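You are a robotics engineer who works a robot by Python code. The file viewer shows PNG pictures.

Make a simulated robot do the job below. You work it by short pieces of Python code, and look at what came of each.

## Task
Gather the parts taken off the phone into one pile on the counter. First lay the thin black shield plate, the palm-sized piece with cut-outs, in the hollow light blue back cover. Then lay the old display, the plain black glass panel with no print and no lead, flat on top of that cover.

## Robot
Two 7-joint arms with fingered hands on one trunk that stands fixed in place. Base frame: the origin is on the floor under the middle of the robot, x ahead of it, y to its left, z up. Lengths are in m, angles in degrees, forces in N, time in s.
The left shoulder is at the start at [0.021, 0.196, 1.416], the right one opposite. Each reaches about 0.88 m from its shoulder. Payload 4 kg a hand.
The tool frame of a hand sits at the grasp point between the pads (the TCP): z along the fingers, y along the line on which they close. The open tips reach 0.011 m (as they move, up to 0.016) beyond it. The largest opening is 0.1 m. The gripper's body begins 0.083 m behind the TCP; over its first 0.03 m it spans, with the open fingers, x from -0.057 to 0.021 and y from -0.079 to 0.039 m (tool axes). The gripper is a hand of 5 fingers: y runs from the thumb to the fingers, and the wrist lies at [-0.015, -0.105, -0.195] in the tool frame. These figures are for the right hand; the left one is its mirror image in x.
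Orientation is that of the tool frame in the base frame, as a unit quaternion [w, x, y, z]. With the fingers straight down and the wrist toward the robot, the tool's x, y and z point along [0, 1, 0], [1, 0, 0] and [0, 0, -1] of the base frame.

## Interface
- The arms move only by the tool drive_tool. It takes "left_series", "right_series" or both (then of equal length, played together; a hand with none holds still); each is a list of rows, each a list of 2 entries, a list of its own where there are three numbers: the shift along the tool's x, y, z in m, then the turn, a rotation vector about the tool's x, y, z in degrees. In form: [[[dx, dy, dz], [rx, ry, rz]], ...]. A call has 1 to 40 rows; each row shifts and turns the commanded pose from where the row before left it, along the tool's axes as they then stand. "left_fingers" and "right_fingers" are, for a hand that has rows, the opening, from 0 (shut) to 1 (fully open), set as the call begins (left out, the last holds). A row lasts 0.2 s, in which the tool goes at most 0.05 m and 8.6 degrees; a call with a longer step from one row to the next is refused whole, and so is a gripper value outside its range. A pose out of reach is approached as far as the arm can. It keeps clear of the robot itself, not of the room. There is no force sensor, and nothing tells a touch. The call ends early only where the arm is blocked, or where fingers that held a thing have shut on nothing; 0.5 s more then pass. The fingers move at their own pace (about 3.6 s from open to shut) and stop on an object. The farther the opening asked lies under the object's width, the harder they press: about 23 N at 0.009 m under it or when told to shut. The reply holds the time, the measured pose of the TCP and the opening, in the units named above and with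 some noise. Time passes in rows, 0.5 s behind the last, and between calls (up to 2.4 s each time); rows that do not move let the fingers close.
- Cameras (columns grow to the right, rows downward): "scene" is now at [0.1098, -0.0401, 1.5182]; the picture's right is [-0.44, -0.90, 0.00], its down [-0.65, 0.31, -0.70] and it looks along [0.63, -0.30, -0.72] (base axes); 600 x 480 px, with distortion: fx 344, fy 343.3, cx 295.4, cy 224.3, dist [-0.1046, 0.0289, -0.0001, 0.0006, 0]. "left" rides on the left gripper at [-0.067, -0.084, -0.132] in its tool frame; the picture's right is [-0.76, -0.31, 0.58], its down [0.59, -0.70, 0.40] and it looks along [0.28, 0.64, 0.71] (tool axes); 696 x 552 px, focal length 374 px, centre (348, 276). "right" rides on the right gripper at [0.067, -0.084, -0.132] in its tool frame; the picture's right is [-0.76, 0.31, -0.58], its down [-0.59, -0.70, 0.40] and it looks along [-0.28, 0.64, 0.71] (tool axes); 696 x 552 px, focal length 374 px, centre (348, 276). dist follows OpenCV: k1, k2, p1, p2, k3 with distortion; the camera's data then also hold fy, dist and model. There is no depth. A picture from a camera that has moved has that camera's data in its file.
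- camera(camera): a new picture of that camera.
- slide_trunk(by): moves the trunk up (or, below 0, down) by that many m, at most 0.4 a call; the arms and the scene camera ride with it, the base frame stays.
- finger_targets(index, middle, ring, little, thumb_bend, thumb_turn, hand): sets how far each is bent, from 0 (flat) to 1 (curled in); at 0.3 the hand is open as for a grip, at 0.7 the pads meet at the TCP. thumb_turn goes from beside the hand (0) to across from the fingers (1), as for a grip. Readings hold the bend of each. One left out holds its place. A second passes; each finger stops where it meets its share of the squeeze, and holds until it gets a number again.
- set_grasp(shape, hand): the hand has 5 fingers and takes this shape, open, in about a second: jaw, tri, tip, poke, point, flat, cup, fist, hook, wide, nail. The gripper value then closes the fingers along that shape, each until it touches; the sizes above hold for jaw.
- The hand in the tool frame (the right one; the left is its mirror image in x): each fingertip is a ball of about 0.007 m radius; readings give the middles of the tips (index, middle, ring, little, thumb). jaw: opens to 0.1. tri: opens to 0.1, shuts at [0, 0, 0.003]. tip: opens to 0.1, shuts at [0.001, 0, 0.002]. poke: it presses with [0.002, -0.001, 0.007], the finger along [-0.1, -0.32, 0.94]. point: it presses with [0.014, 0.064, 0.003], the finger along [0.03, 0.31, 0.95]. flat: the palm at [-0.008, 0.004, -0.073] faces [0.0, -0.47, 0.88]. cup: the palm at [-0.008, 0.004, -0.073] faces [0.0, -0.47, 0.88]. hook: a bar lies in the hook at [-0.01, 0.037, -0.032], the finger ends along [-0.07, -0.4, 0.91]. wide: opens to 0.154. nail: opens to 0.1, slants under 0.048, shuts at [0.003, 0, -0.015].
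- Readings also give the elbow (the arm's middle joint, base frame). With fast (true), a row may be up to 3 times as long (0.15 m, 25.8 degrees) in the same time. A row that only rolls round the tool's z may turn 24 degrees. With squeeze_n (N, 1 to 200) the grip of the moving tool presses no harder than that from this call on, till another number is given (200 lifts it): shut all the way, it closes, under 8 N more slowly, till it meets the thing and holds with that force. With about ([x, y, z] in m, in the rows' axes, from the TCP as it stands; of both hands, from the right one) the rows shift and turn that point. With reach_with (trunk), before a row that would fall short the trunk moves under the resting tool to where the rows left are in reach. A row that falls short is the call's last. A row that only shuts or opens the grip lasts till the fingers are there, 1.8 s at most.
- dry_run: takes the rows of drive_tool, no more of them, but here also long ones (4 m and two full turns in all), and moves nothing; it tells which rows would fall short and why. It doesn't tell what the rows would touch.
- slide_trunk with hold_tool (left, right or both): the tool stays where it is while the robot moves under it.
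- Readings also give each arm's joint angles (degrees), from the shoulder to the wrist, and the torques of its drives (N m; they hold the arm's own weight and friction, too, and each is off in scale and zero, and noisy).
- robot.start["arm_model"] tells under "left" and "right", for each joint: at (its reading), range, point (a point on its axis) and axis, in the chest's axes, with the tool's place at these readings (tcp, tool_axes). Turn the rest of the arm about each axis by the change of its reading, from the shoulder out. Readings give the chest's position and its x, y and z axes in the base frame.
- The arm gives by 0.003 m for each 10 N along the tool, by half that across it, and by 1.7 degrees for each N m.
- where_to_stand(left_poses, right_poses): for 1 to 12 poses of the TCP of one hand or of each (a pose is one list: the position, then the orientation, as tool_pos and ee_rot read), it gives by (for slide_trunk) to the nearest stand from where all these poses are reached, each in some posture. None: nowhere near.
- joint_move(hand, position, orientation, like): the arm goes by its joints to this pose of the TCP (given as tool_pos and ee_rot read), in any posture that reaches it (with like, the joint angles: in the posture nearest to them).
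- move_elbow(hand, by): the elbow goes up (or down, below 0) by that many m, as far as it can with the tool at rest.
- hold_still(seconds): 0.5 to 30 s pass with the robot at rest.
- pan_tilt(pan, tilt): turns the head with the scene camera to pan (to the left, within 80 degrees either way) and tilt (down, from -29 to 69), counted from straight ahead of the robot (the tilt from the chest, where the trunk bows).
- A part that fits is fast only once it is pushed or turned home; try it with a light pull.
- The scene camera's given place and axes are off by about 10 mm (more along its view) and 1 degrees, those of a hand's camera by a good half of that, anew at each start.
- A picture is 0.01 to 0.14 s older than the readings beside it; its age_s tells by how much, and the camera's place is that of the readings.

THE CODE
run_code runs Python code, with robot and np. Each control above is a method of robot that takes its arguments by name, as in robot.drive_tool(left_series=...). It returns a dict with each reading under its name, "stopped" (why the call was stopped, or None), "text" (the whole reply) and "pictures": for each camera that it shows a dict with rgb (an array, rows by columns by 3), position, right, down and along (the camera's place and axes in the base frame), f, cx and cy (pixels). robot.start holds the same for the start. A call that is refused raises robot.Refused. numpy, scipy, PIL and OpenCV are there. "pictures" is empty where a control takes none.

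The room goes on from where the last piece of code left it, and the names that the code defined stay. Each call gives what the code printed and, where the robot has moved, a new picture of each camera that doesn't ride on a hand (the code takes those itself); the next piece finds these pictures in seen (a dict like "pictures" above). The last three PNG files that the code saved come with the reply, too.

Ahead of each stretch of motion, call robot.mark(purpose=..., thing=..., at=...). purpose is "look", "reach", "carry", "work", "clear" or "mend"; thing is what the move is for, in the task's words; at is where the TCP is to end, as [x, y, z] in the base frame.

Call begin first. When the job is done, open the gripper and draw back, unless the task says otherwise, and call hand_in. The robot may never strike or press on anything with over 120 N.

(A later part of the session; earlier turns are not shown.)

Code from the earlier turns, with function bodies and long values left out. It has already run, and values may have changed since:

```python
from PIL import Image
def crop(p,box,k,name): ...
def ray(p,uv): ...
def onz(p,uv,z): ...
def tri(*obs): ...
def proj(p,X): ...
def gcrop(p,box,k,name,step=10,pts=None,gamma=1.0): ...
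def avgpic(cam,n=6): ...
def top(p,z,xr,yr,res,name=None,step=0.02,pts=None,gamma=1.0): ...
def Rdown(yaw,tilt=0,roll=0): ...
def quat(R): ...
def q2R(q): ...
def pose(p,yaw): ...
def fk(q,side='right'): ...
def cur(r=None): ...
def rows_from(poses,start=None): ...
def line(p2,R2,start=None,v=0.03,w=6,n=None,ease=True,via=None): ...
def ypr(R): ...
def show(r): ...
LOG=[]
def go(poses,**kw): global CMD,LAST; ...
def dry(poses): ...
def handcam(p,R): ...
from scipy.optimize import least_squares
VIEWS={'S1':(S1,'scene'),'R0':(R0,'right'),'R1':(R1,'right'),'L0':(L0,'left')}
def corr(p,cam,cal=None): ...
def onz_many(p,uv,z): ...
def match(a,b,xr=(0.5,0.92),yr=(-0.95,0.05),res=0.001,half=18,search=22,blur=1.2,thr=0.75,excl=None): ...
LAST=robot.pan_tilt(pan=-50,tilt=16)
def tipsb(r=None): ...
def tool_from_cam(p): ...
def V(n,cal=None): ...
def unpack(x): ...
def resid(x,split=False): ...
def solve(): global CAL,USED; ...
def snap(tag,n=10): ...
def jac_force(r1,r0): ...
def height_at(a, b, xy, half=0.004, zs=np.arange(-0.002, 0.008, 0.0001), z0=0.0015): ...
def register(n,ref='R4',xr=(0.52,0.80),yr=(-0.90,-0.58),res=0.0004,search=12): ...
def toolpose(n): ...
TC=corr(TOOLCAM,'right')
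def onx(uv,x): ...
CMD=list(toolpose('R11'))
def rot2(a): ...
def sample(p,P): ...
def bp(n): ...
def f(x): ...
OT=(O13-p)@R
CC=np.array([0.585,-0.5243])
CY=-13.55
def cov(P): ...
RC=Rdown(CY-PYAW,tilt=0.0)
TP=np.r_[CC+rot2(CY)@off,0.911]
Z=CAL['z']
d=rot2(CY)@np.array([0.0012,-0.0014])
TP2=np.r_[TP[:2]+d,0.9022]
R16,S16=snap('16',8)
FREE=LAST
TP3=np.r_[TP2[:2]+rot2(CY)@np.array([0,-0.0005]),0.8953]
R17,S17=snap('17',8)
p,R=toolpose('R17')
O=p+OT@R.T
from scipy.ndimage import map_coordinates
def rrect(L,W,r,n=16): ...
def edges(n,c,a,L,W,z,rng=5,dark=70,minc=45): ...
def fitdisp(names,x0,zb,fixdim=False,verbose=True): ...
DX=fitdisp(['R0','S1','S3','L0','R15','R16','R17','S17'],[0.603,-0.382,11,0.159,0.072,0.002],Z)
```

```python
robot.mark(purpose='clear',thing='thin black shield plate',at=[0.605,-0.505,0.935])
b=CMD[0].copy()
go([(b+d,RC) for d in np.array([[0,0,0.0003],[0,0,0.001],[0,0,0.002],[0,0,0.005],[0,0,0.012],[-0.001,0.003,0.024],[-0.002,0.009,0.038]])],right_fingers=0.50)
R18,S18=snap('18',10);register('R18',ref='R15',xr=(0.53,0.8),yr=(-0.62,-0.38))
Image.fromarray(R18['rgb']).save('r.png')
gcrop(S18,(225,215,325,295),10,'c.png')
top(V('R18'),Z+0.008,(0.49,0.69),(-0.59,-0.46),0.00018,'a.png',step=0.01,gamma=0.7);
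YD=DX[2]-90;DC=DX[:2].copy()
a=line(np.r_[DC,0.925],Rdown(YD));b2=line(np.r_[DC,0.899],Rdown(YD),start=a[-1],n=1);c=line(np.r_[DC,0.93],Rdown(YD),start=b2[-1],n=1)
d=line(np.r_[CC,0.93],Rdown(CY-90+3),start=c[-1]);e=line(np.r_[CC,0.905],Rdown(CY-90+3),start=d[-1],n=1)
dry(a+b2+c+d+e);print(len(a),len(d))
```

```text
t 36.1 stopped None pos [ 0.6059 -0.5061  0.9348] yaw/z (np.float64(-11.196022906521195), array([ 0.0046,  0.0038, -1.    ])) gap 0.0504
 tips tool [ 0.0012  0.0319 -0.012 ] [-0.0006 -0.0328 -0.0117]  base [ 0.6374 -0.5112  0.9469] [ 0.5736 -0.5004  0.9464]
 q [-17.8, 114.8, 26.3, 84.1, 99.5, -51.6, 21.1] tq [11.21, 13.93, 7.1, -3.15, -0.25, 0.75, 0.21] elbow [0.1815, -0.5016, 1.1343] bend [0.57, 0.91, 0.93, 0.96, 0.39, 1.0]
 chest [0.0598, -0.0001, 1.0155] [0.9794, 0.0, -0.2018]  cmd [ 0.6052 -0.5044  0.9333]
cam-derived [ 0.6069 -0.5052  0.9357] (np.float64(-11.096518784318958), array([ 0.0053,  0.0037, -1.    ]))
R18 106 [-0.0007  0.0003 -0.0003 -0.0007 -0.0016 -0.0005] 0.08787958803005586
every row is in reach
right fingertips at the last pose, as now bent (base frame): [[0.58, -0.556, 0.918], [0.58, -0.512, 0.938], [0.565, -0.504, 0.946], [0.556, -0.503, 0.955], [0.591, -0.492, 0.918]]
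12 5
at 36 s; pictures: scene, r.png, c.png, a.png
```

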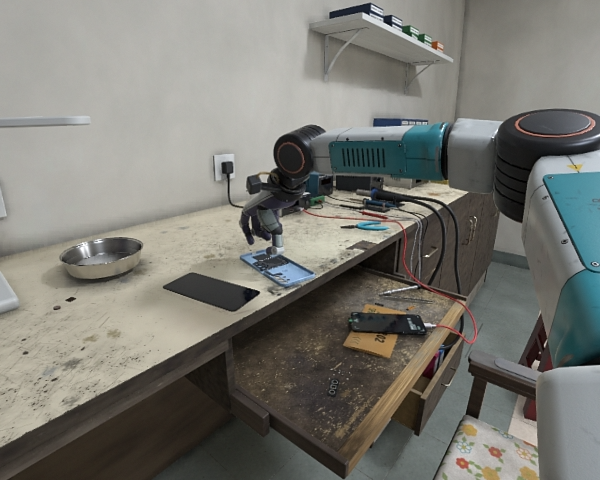

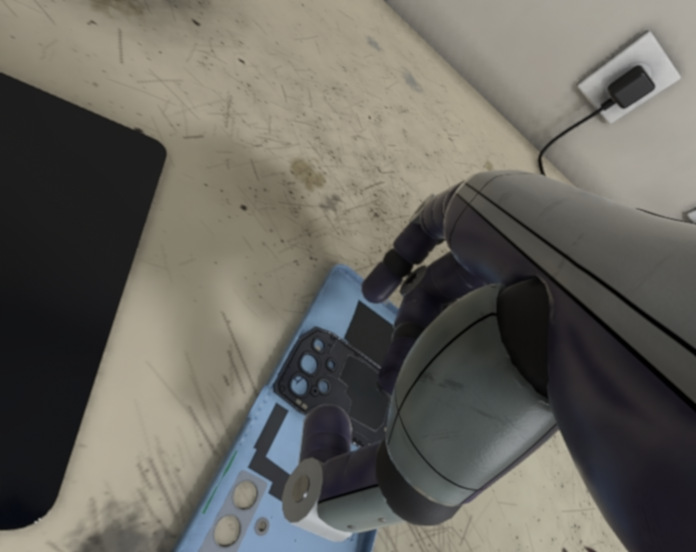

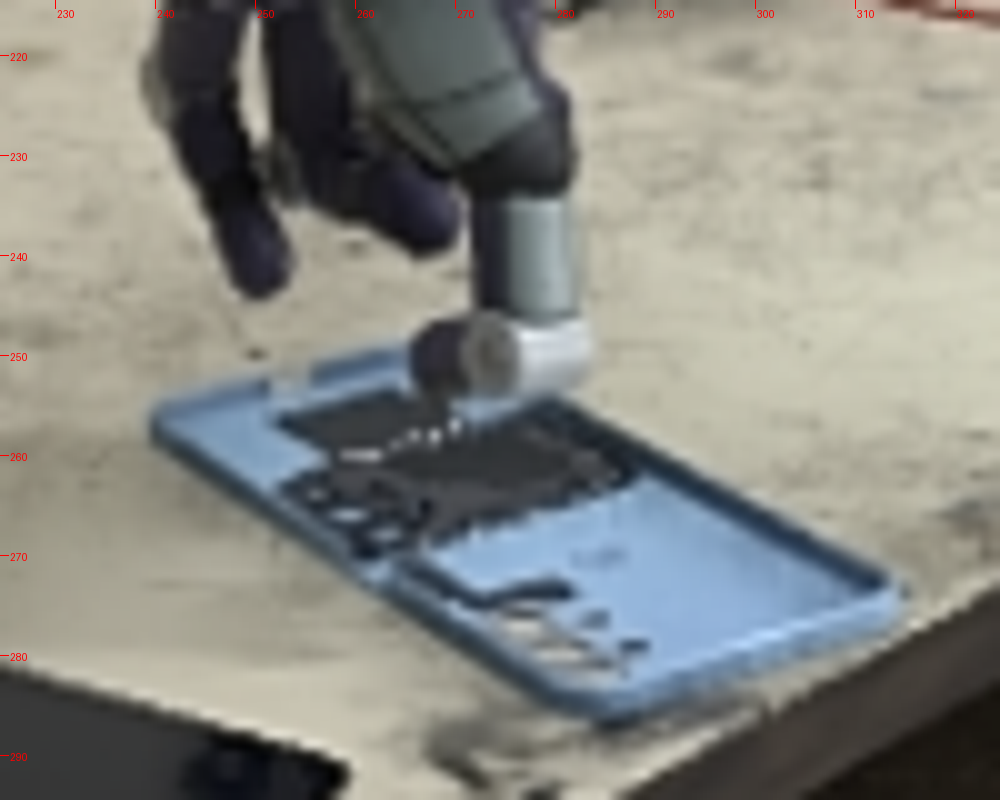

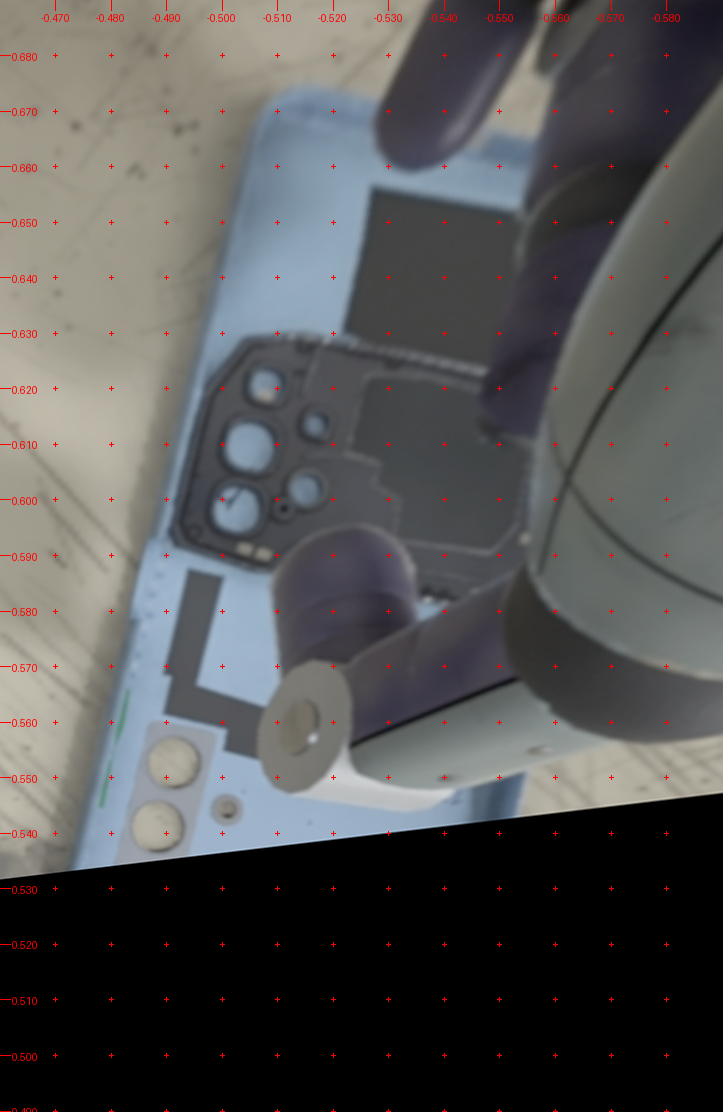

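```python
robot.mark(purpose='reach',thing='old display',at=[float(DC[0]),float(DC[1]),0.901])
RD=Rdown(YD)
go(line(np.r_[DC,0.926],RD,n=12,via=[0.604,-0.43,0.96]),right_fingers=0.62)
R19,S19=snap('19',10);register('R19',ref='R15',xr=(0.53,0.8),yr=(-0.62,-0.38));p,R=toolpose('R19');print(p,ypr(R))
tb=p+R19['tips'][[0,4]]@R.T
Image.fromarray(R19['rgb']).save('r.png')
D2=fitdisp(['R19','S19'],DX,Z,fixdim=True);print(D2,DX)
top(V('R19'),Z+0.001,(0.50,0.72),(-0.60,-0.32),0.00025,'a.png',step=0.02,gamma=0.7,pts=tb);
```

```text
t 39.0 stopped None pos [ 0.6069 -0.3853  0.9275] yaw/z (np.float64(-78.74943009378825), array([ 0.0036,  0.0044, -1.    ])) gap 0.0618
 tips tool [ 0.001   0.0379 -0.0043] [ 0.0004 -0.0396 -0.0049]  base [ 0.6153 -0.4223  0.9317] [ 0.5995 -0.3464  0.9325]
 q [-33.8, 137.7, 39.8, 89.4, 87.6, -88.9, 112.3] tq [14.46, 6.3, 5.38, -3.78, -0.81, -0.18, 0.18] elbow [0.2869, -0.4125, 1.1847] bend [0.49, 0.91, 0.93, 0.96, 0.37, 1.0]
 chest [0.0595, -0.0, 1.0159] [0.9796, 0.0, -0.2011]  cmd [ 0.6063 -0.3847  0.926 ]
cam-derived [ 0.6063 -0.3839  0.9278] (np.float64(-78.78361917612018), array([ 0.0021,  0.0014, -1.    ]))
R19 98 [ 0.0009 -0.0001  0.0001  0.0002 -0.0011  0.0014] 0.13146661471624987
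[ 0.6074 -0.384   0.9278] (np.float64(-78.70391601037316), array([ 0.0031,  0.0016, -1.    ]))
R19 {'L': (22, 0.37), 'R': (24, 0.04), 'F': (16, -0.03), 'N': (1, -2.56)}
S19 {'L': (32, -0.09), 'R': (32, 0.65), 'F': (9, 0.64), 'N': (16, 0.35)}
[ 0.6061 -0.3845 11.5721  0.16    0.0736  0.0015] [ 0.6063 -0.3847 11.3378  0.16    0.0736  0.0015]
at 39 s; pictures: scene, r.png, a.png
```

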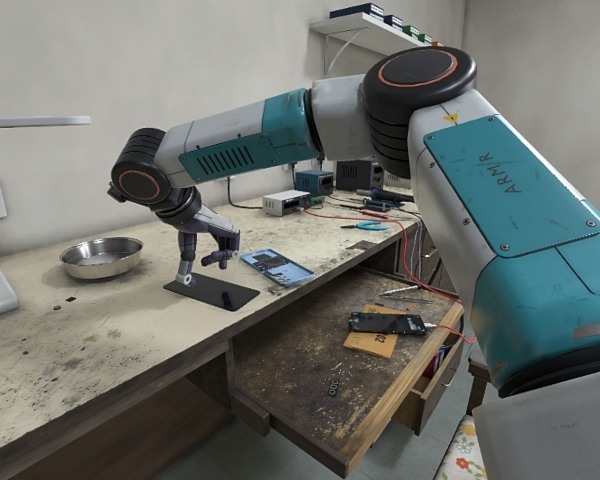

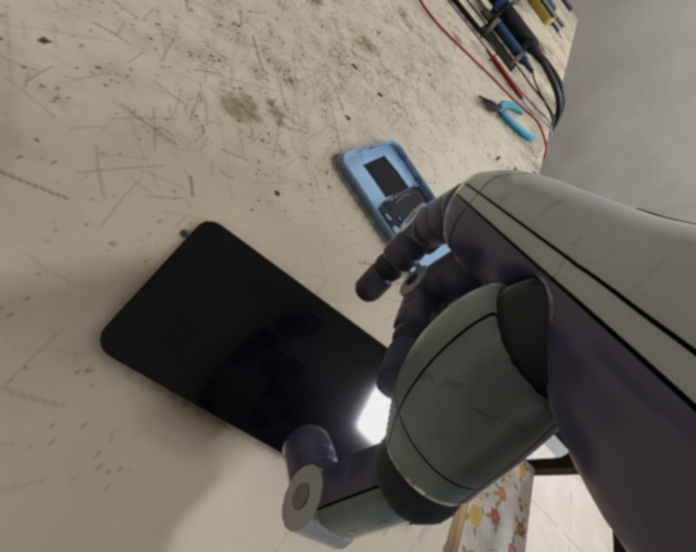

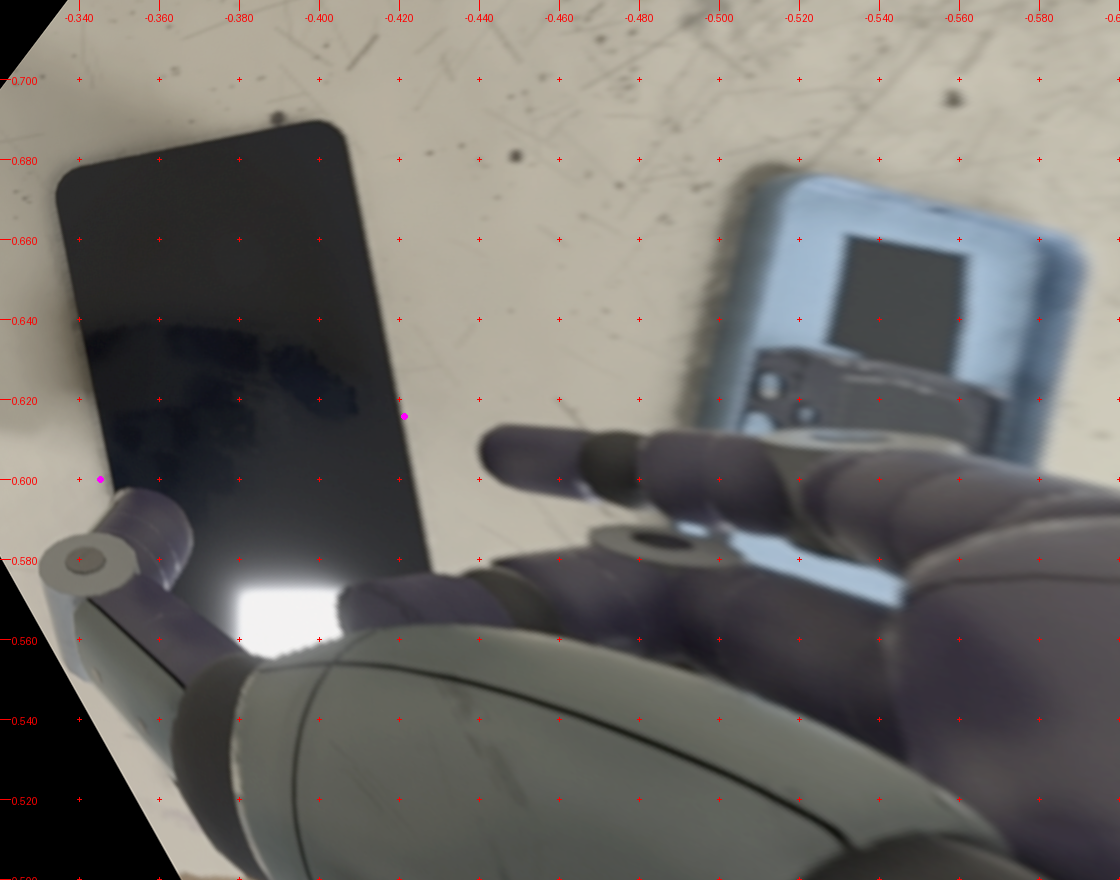

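```python
DC=np.array([0.6062,-0.3846]);YD=-78.55
off=p-CMD[0];print(off)
RD=Rdown(YD+0.04,tilt=0.0)
G=np.r_[DC,0.9105]-RD@np.array([0.0007,-0.0006,0])-off
go(line(G,RD,n=4),right_fingers=0.70)
R20,S20=snap('20',10);register('R20',ref='R19',xr=(0.53,0.85),yr=(-0.62,-0.25));p,R=toolpose('R20');print(p,ypr(R))
tb=p+R20['tips'][[0,4]]@R.T;print(tb,(tb[:,:2]-DC)@rot2(YD+90),tb[:,2]-Z)
gcrop(R20,(230,230,440,540),4,'b.png',gamma=0.55)
top(V('R20'),Z+0.001,(0.56,0.70),(-0.47,-0.31),0.00016,'a.png',step=0.01,gamma=0.6,pts=tb);
gcrop(S20,(155,235,275,320),10,'c.png')
```

```text
[0.0011 0.0006 0.0018]
t 40.2 stopped None pos [ 0.6052 -0.3866  0.91  ] yaw/z (np.float64(-78.63509947177016), array([ 0.0034,  0.0064, -1.    ])) gap 0.0706
 tips tool [-0.0002  0.0418  0.0015] [-0.0004 -0.043   0.0021]  base [ 0.6132 -0.4276  0.9083] [ 0.5963 -0.3445  0.9081]
 q [-34.7, 137.1, 39.0, 90.9, 86.7, -87.5, 113.9] tq [13.95, 7.01, 5.34, -3.59, -0.64, -0.28, 0.14] elbow [0.2867, -0.4143, 1.1798] bend [0.44, 0.91, 0.93, 0.96, 0.4, 1.0]
 chest [0.0597, 0.0002, 1.0158] [0.9795, 0.0, -0.2014]  cmd [ 0.6045 -0.3859  0.9087]
cam-derived [ 0.6055 -0.3864  0.9107] (np.float64(-78.48296695382984), array([ 0.0022,  0.0028, -1.    ]))
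R20 137 [-0.0007  0.0008  0.0001 -0.0002 -0.0011 -0.0016] 0.11160637405459004
[ 0.6048 -0.3856  0.9108] (np.float64(-78.57525637432336), array([ 0.0034,  0.0026, -1.    ]))
[[ 0.6129 -0.4266  0.9092]
 [ 0.5959 -0.3435  0.9088]] [[-0.0018 -0.0425]
 [-0.002   0.0423]] [0.0081 0.0077]
at 40 s; pictures: scene, b.png, a.png, c.png
```

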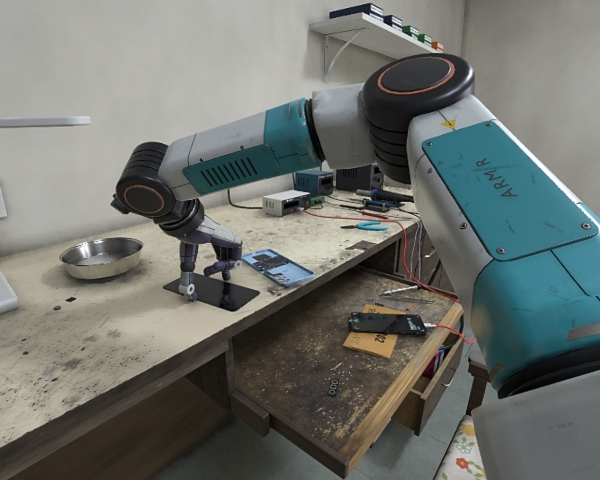

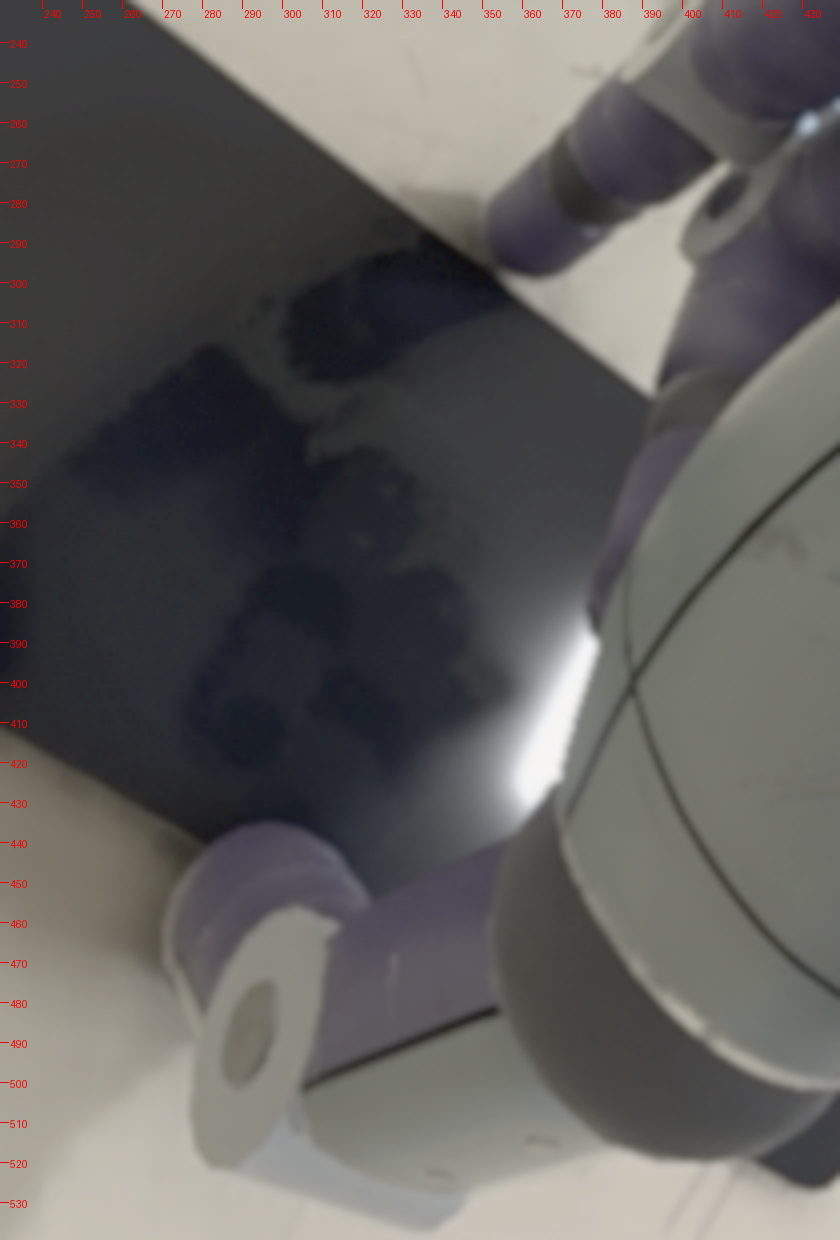

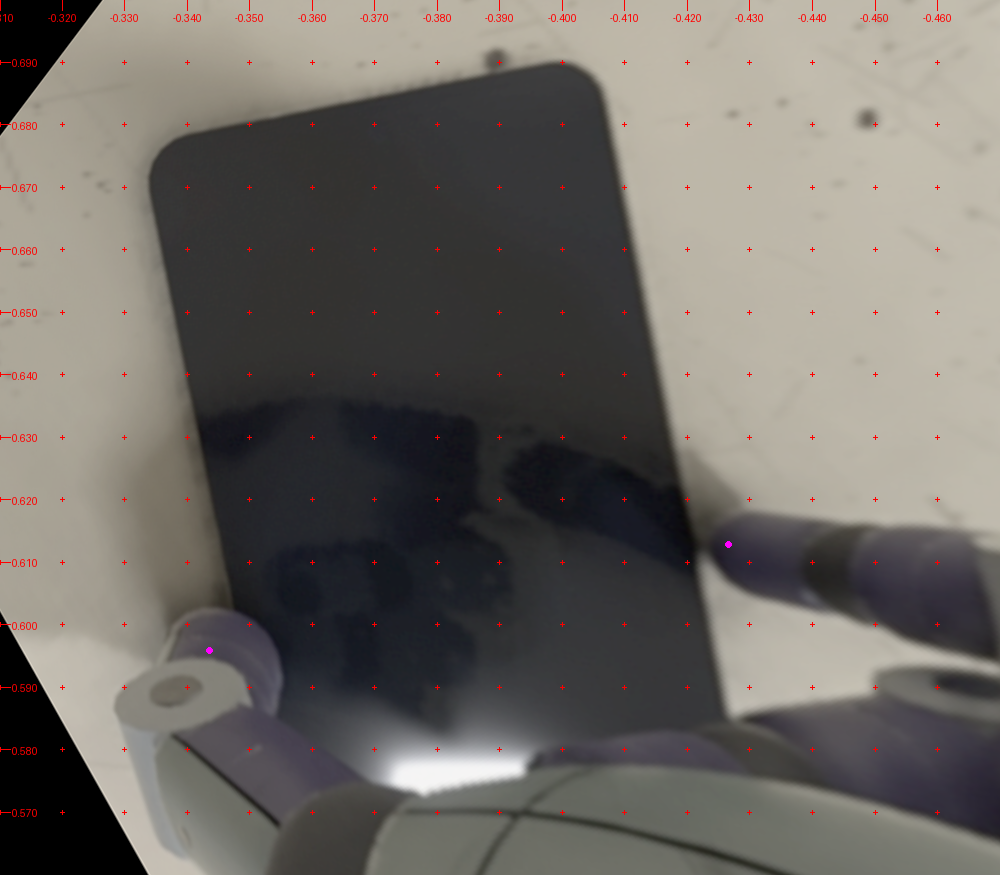

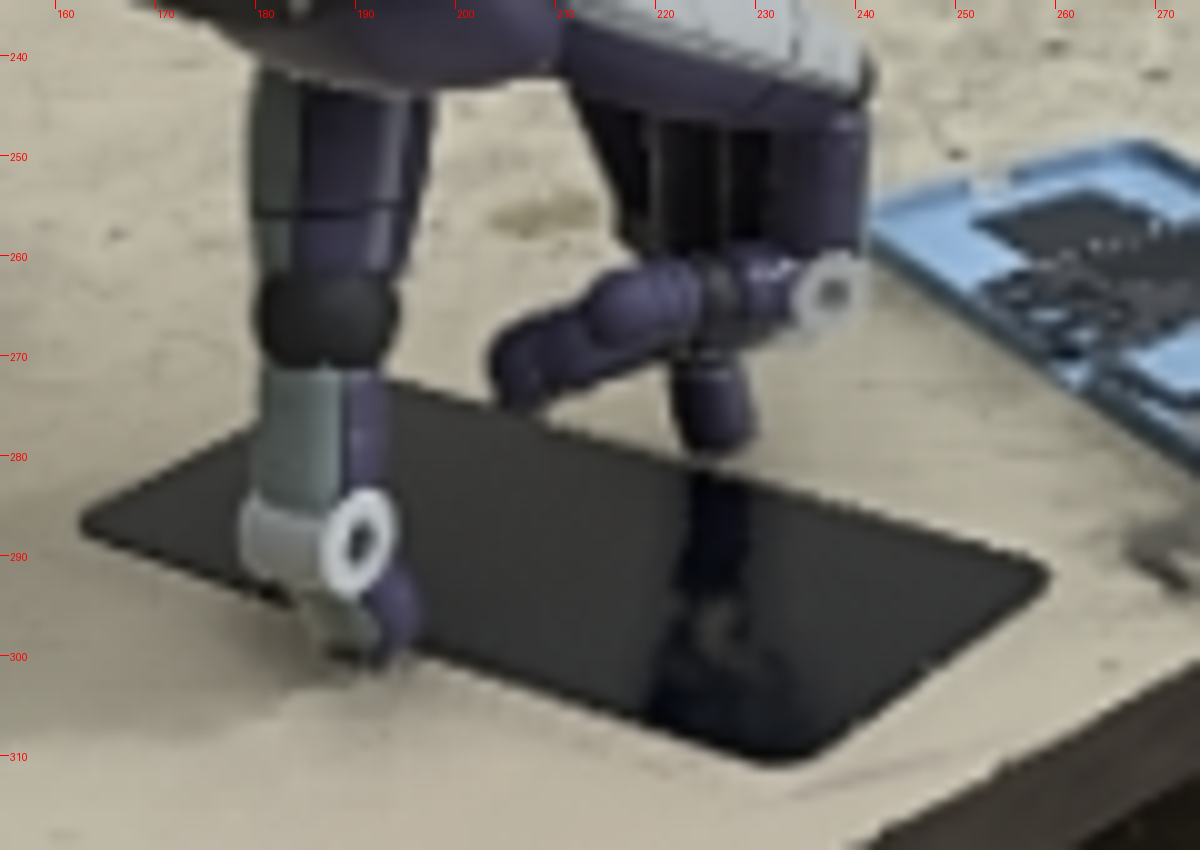

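```python
FREE=LOG[-2];jac_force(LAST,FREE)
ax=np.r_[rot2(YD+90)@[1,0],0]
RD2=Rdown(YD+0.04,tilt=0.15)
g=CMD[0]+ax*0.0012+[0,0,-0.006]
go([(CMD[0]+ax*0.001+[0,0,-0.003],RD2),(g,RD2)],right_fingers=0.66);jac_force(LAST,FREE)
R21,S21=snap('21',8);register('R21',ref='R19',xr=(0.53,0.85),yr=(-0.62,-0.25));p,R=toolpose('R21');print(p,ypr(R))
tb=p+R21['tips'][[0,4]]@R.T;print((tb[:,:2]-DC)@rot2(YD+90),tb[:,2]-Z)
print(fitdisp(['R21','S21'],DX,Z,fixdim=True))
gcrop(R21,(230,230,440,540),4,'b.png',gamma=0.55)
```

```text
Jz [ 0.5253  0.1313  0.257  -0.1825 -0.1001 -0.0306  0.0091] dtau [-0.51  0.71 -0.04  0.19  0.17 -0.1  -0.04] F ext [ 0.7669 -0.4841  0.1861]
t 41.1 stopped None pos [ 0.6062 -0.3835  0.9114] yaw/z (np.float64(-78.63301870721463), array([ 0.0046,  0.0145, -0.9999])) gap 0.0704
 tips tool [-0.0001  0.0335  0.0016] [-0.0013 -0.036   0.0019]  base [ 0.6127 -0.4163  0.9094] [ 0.5978 -0.3484  0.91  ]
 q [-35.0, 137.1, 39.3, 90.5, 87.0, -87.1, 113.7] tq [9.54, 4.01, 1.59, -2.8, -0.76, -0.1, 0.2] elbow [0.2879, -0.4143, 1.1768] bend [0.5, 0.96, 0.97, 1.0, 0.46, 1.0]
 chest [0.0592, 0.0009, 1.0162] [0.9798, -0.0002, -0.2001]  cmd [ 0.6057 -0.3857  0.9027]
Jz [ 0.5275  0.1293  0.2587 -0.183  -0.099  -0.0284  0.0092] dtau [-4.92 -2.29 -3.79  0.98  0.05  0.08  0.02] F ext [-1.8359  4.2919 10.0635]
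cam-derived [ 0.6064 -0.3822  0.9118] (np.float64(-78.5900778523897), array([ 0.0047,  0.0144, -0.9999]))
R21 138 [-0.0009 -0.0008 -0.0013 -0.0028 -0.0014  0.0017] 0.1134001973022777
[ 0.6058 -0.3834  0.9107] (np.float64(-78.49346858061024), array([ 0.0061,  0.0116, -0.9999]))
[[-0.0002 -0.0323]
 [-0.0015  0.0372]] [0.0077 0.0081]
R21 {'L': (13, 0.34), 'R': (19, 0.17), 'F': (16, -0.01), 'N': (1, 1.12)}
S21 {'L': (24, 0.4), 'R': (24, 0.24), 'F': (10, 0.18), 'N': (16, 0.07)}
[ 0.6059 -0.3822 11.5304  0.16    0.0736  0.0015]
at 41 s; pictures: scene, b.png
```

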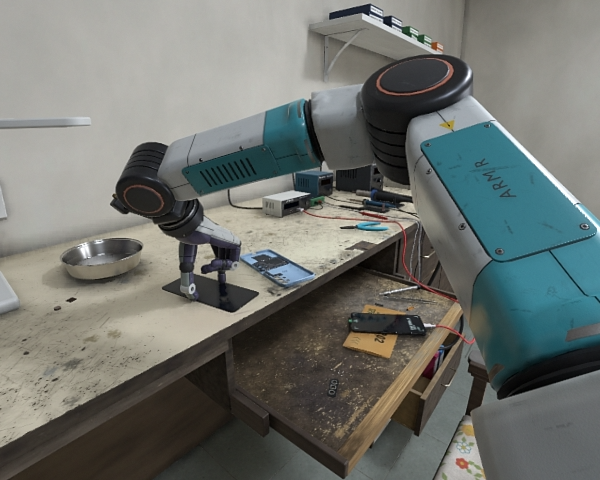

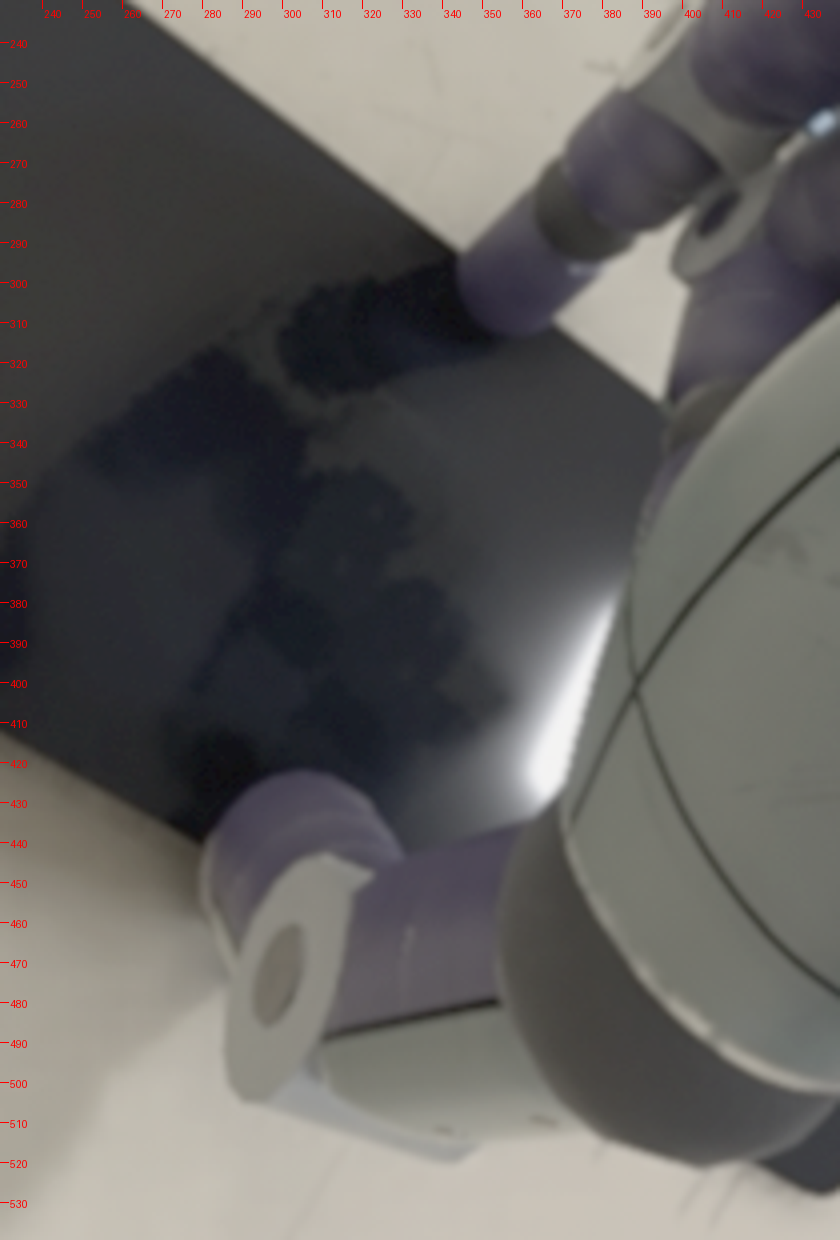

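```python
robot.mark(purpose='carry',thing='old display',at=[float(CC[0]),float(CC[1]),0.918])
b=CMD[0].copy()
go([(b+[0,0,dz],RD2) for dz in (0.002,0.004,0.0055,0.007,0.0085,0.011,0.015,0.020)],right_fingers=0,squeeze_n=10);jac_force(LAST,FREE)
R22,S22=snap('22',8);register('R22',ref='R19',xr=(0.53,0.85),yr=(-0.62,-0.25));p,R=toolpose('R22');print(p,ypr(R))
Image.fromarray(R22['rgb']).save('r.png')
gcrop(S22,(155,235,275,320),10,'c.png')
```

```text
time_s: 43.4
left_tool_pos: [0.3115, -0.017, 0.7014]
left_ee_rot: [-0.02, 0.707, 0.707, -0.022]
left_finger_gap: 0.0999
left_shape: jaw
left_bend: [0.3, 0.3, 0.3, 0.3, 0.3, 0.98]
left_fingertips: [[-0.0062, 0.0552, -0.0001], [0.0116, 0.057, 0.0033], [0.028, 0.0579, -0.0001], [0.0432, 0.0533, -0.0211], [-0.0001, -0.0585, 0.003]]
left_joint angles: [6.8, -2.4, -52.8, 143.8, -34.5, -115.1, 29.0]
left_joint torques: [3.71, -4.27, -0.8, 6.48, -0.19, 0.72, 0.05]
left_elbow: [0.0687, 0.1593, 0.6676]
right_tool_pos: [0.6067, -0.3876, 0.9234]
right_ee_rot: [-0.002, 0.995, 0.099, 0.001]
right_finger_gap: 0.055
right_shape: nail
right_bend: [0.56, 0.91, 0.94, 0.96, 0.37, 1.0]
right_fingertips: [[0.0011, 0.0333, -0.0115], [-0.0094, -0.0107, -0.0322], [-0.0238, -0.0157, -0.0418], [-0.0324, -0.0161, -0.0487], [-0.0001, -0.0369, -0.0081]]
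right_joint angles: [-33.8, 137.5, 39.3, 89.7, 87.5, -88.4, 112.4]
right_joint torques: [14.77, 7.2, 5.43, -3.63, -0.82, -0.27, 0.25]
right_elbow: [0.2841, -0.414, 1.1819]
right joints allow a turn about the tool's z of: [50.0, -190.0]
trunk travel left (down, up): [-0.213, 0.533]
chest position: [0.0608, -0.0012, 1.0166]
chest axes: [[0.9795, 0.0, -0.2014], [0.0, 1.0, 0.0001], [0.2014, -0.0001, 0.9795]]
head pan, tilt: [-49.9, 16.0]
stopped in row 8 (right hand): the held thing left the tool; the commanded pose is now the measured one
t 43.4 stopped stopped in row 8 (right hand): the held thing left the tool; the commanded pose is now the measured one pos [ 0.6067 -0.3876  0.9234] yaw/z (np.float64(-78.63557151459217), array([ 0.0016,  0.0042, -1.    ])) gap 0.055
 tips tool [ 0.0011  0.0333 -0.0115] [-0.0001 -0.0369 -0.0081]  base [ 0.6143 -0.4201  0.9348] [ 0.5993 -0.3515  0.9316]
 q [-33.8, 137.5, 39.3, 89.7, 87.5, -88.4, 112.4] tq [14.77, 7.2, 5.43, -3.63, -0.82, -0.27, 0.25] elbow [0.2841, -0.414, 1.1819] bend [0.56, 0.91, 0.94, 0.96, 0.37, 1.0]
 chest [0.0608, -0.0012, 1.0166] [0.9795, 0.0, -0.2014]  cmd [ 0.6067 -0.3876  0.9234]
Jz [ 0.5268  0.134   0.2557 -0.1851 -0.101  -0.0282  0.0091] dtau [ 0.31  0.9   0.05  0.15 -0.01 -0.09  0.07] F ext [ 0.4252 -0.2985 -0.7916]
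cam-derived [ 0.6069 -0.3859  0.9245] (np.float64(-78.64586314991482), array([ 0.0023,  0.0027, -1.    ]))
R22 149 [-0.0006  0.0001 -0.0002 -0.0004 -0.0006  0.0011] 0.10592144664904861
[ 0.6064 -0.3859  0.9243] (np.float64(-78.58284808808223), array([ 0.0029,  0.0022, -1.    ]))
at 45 s; pictures: scene, r.png, c.png
```

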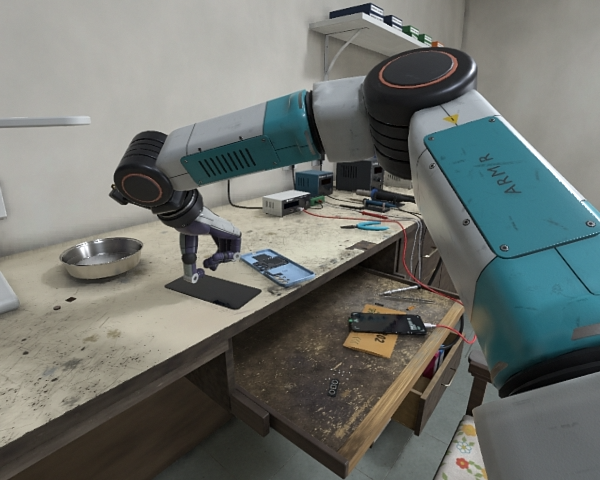

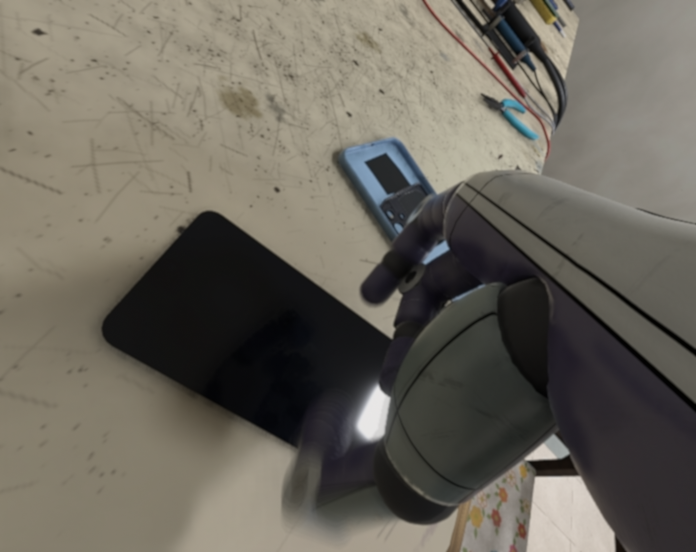

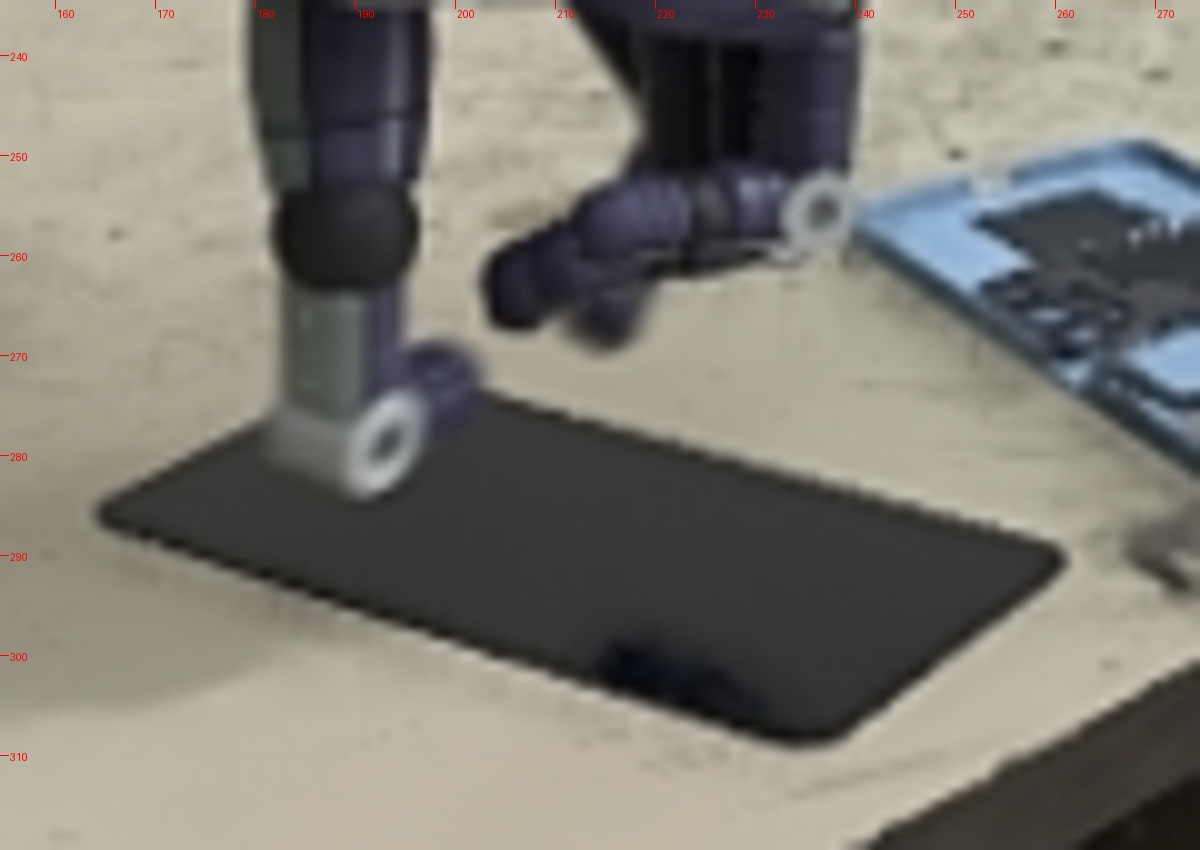

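```python
R23,S23=snap('23',10);register('R23',ref='R19',xr=(0.53,0.85),yr=(-0.62,-0.25));p,R=toolpose('R23');print(p,ypr(R))
D3=fitdisp(['R23'],np.r_[0.606,-0.389,DX[2:]],Z,fixdim=True);print(D3)
print(fitdisp(['R15','R17','R18','R19','R20','R0','S1','S3'],DX,Z))
im=Image.new('RGB',(1600,1000))
for i,n in enumerate(['R12','R19','R20','R21']):
    q=VIEWS[n][0]
    gcrop(q,(340,240,420,320),5,'t.png',gamma=0.55,pts=proj(TC,q['tips'][[0,1,4]]));im.paste(Image.open('t.png'),(400*i,0))
    gcrop(q,(265,400,345,520),5,'t.png',gamma=0.55,pts=proj(TC,q['tips'][[0,1,4]]));im.paste(Image.open('t.png'),(400*i,400))
im.save('t.png')
gcrop(R23,(290,280,410,420),8,'a.png',gamma=0.5)
```

```text
cam-derived [ 0.6068 -0.3859  0.9244] (np.float64(-78.64858160170765), array([ 0.0022,  0.0026, -1.    ]))
R23 149 [-0.0005  0.     -0.0002 -0.0003 -0.0004  0.001 ] 0.1523805491283471
[ 0.6064 -0.386   0.9242] (np.float64(-78.5902931385032), array([ 0.0026,  0.0023, -1.    ]))
R23 {'L': (30, 0.23), 'R': (20, 0.27), 'F': (16, -0.0)}
[ 0.6077 -0.3888 11.8087  0.16    0.0736  0.0015]
R15 {'R': (32, 0.05), 'F': (14, 0.06)}
R17 {'R': (32, 0.07), 'F': (11, 0.1)}
R18 {'R': (32, -0.02), 'F': (16, 0.01)}
R19 {'L': (22, 0.18), 'R': (25, -0.11), 'F': (16, -0.13), 'N': (1, -0.69)}
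R20 {'L': (15, 0.14), 'R': (20, -0.04), 'F': (16, -0.06), 'N': (1, 1.52)}
R0 {'L': (32, -0.57), 'R': (32, -0.72), 'F': (16, -0.65), 'N': (16, -0.31)}
S1 {'L': (32, -0.68), 'R': (32, -0.03), 'F': (16, -0.14), 'N': (16, 0.17)}
S3 {'L': (31, -0.58), 'R': (32, 0.3), 'F': (16, 0.06), 'N': (16, 0.21)}
[ 0.6063 -0.3843 11.3651  0.1598  0.0741  0.0015]
at 45 s; pictures: t.png, a.png
```

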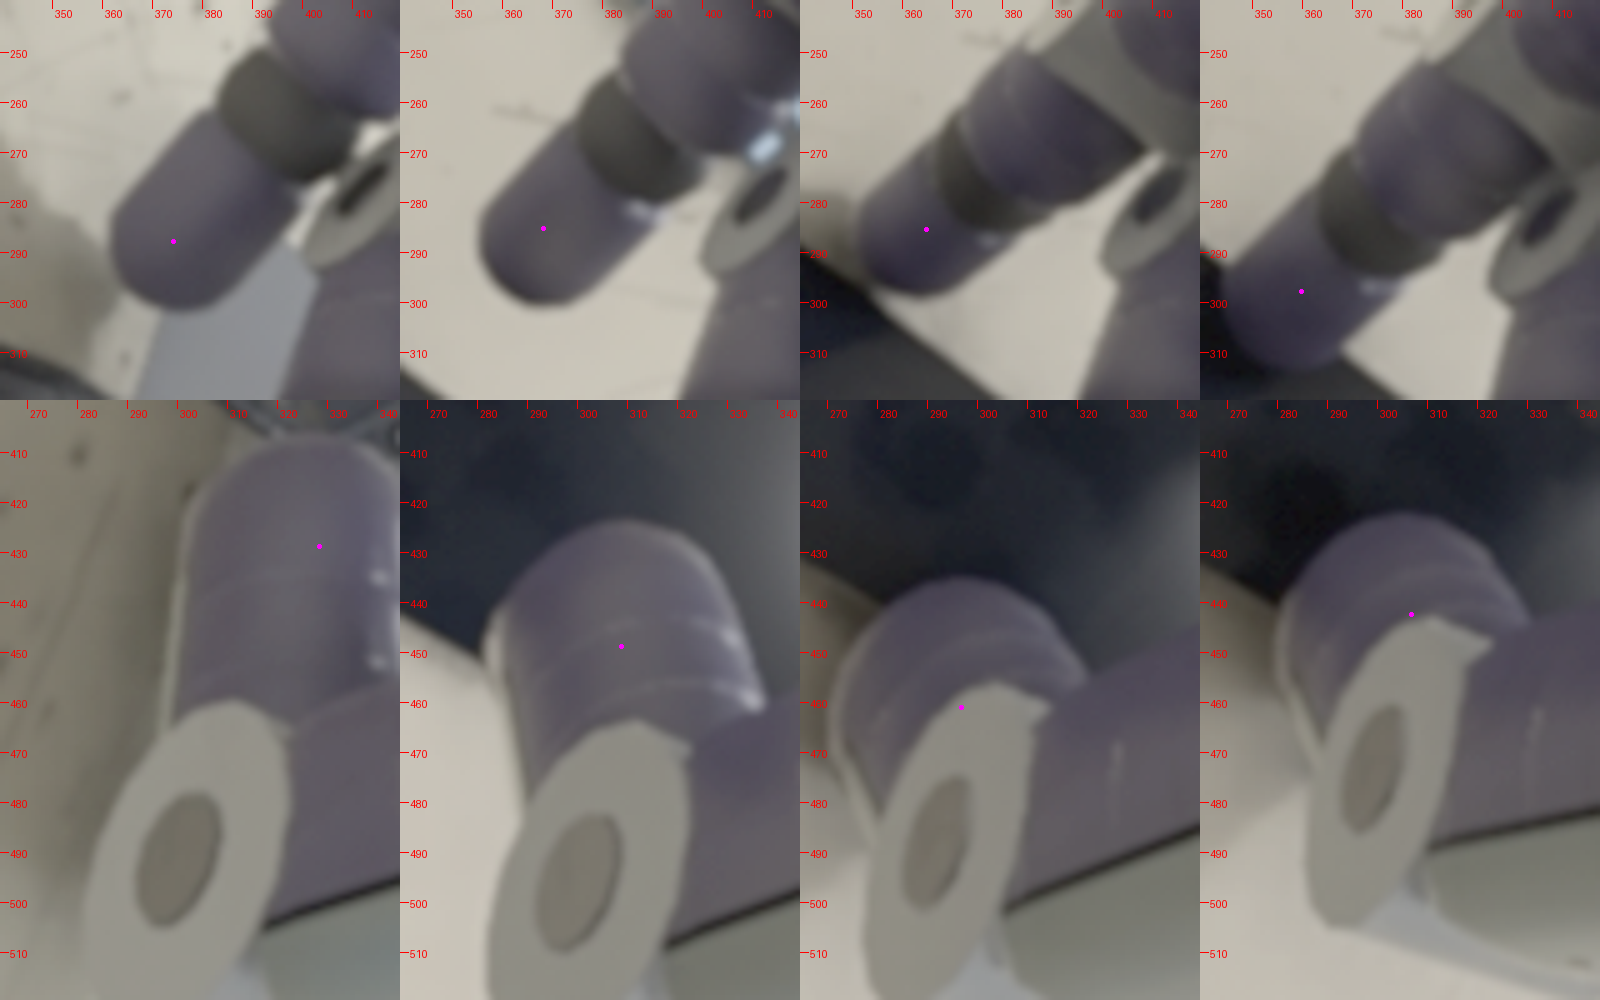

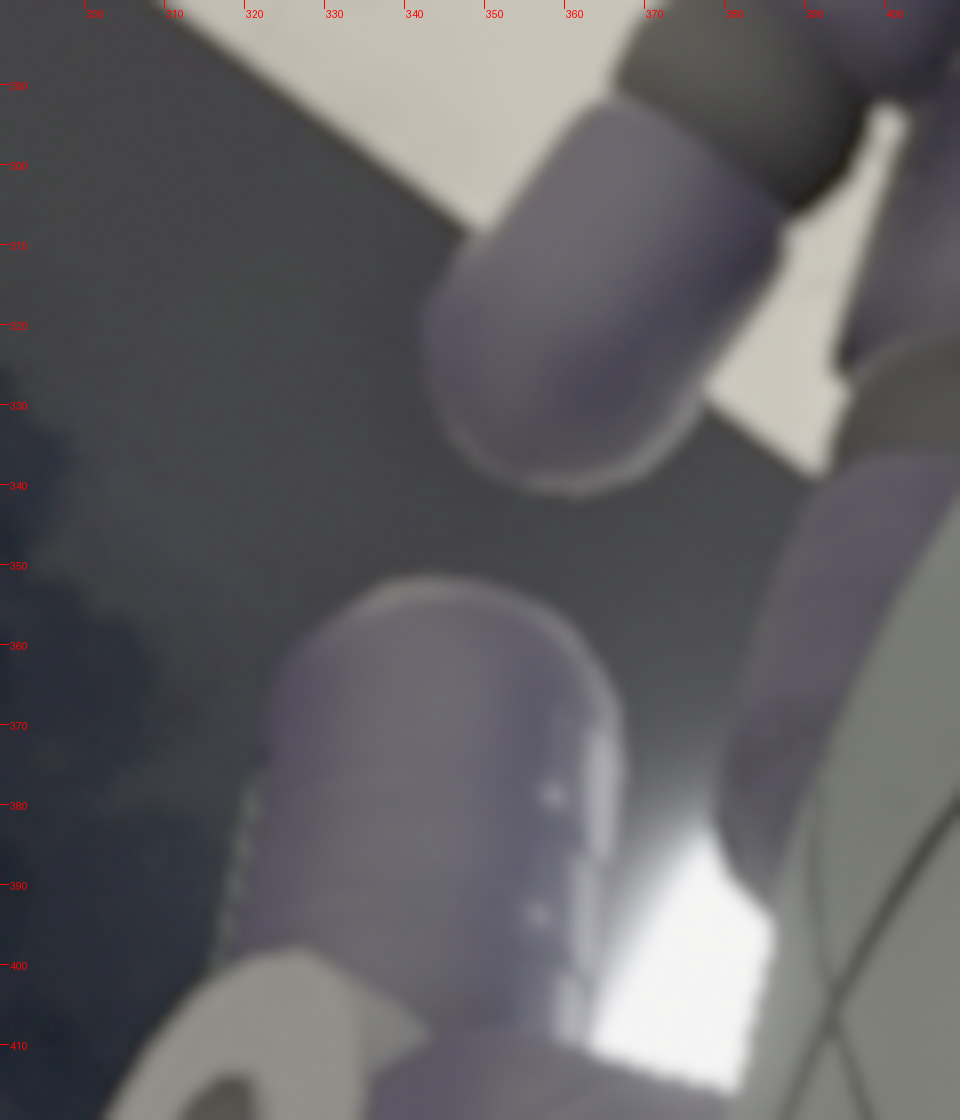

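```python
CMD=list(toolpose('R23'))
DC=D3[:2].copy();YD=D3[2]-90-0.1
ax=np.r_[rot2(YD+90)@[1,0],0];lat=np.r_[rot2(YD+90)@[0,1],0]
RD=Rdown(YD,tilt=0.1)
G=np.r_[DC,0.9095]+lat*0.0011-RD@np.array([0.0005,-0.0007,0])
robot.mark(purpose='mend',thing='old display',at=[float(G[0]),float(G[1]),0.903])
go([(CMD[0]+(G-CMD[0])*np.array([t,t,t*t]),Rr) for t,(_,Rr) in zip(np.linspace(1/12,1,12),line(G,RD,n=12))],right_fingers=0.635,squeeze_n=7)
R24,S24=snap('24',8);register('R24',ref='R19',xr=(0.53,0.85),yr=(-0.62,-0.25));p,R=toolpose('R24');print(p,ypr(R))
tb=p+R24['tips'][[0,4]]@R.T;print((tb[:,:2]-DC)@rot2(YD+90),tb[:,2]-Z)
gcrop(R24,(230,230,440,540),4,'b.png',gamma=0.55,pts=proj(TC,R24['tips'][[0,4]]))
top(V('R24'),Z+0.001,(0.56,0.70),(-0.47,-0.31),0.00016,'a.png',step=0.01,gamma=0.6,pts=tb);
```

```text
t 49.0 stopped None pos [ 0.608  -0.3895  0.9092] yaw/z (np.float64(-78.74962140893065), array([ 0.0016,  0.0042, -1.    ])) gap 0.0633
 tips tool [ 0.0003  0.039  -0.0029] [ 0.0004 -0.0387 -0.0026]  base [ 0.6159 -0.4277  0.912 ] [ 0.6008 -0.3515  0.9119]
 q [-35.0, 137.2, 38.6, 90.3, 86.6, -87.1, 113.6] tq [14.89, 6.77, 5.6, -4.01, -0.8, -0.23, 0.21] elbow [0.2876, -0.417, 1.1763] bend [0.48, 0.91, 0.94, 0.96, 0.37, 1.0]
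 chest [0.0608, -0.0012, 1.0166] [0.9795, 0.0, -0.2014]  cmd [ 0.6072 -0.3885  0.9095]
cam-derived [ 0.6073 -0.3882  0.9085] (np.float64(-78.52920995314147), array([ 0.0002,  0.0014, -1.    ]))
R24 136 [-0.0008 -0.0002  0.0009  0.     -0.0024 -0.0013] 0.12328355501703583
[ 0.6067 -0.3883  0.9092] (np.float64(-78.60250387760446), array([ 0.0025,  0.0014, -1.    ]))
[[-0.0008 -0.0383]
 [-0.0003  0.0394]] [0.011  0.0108]
at 49 s; pictures: scene, b.png, a.png
```

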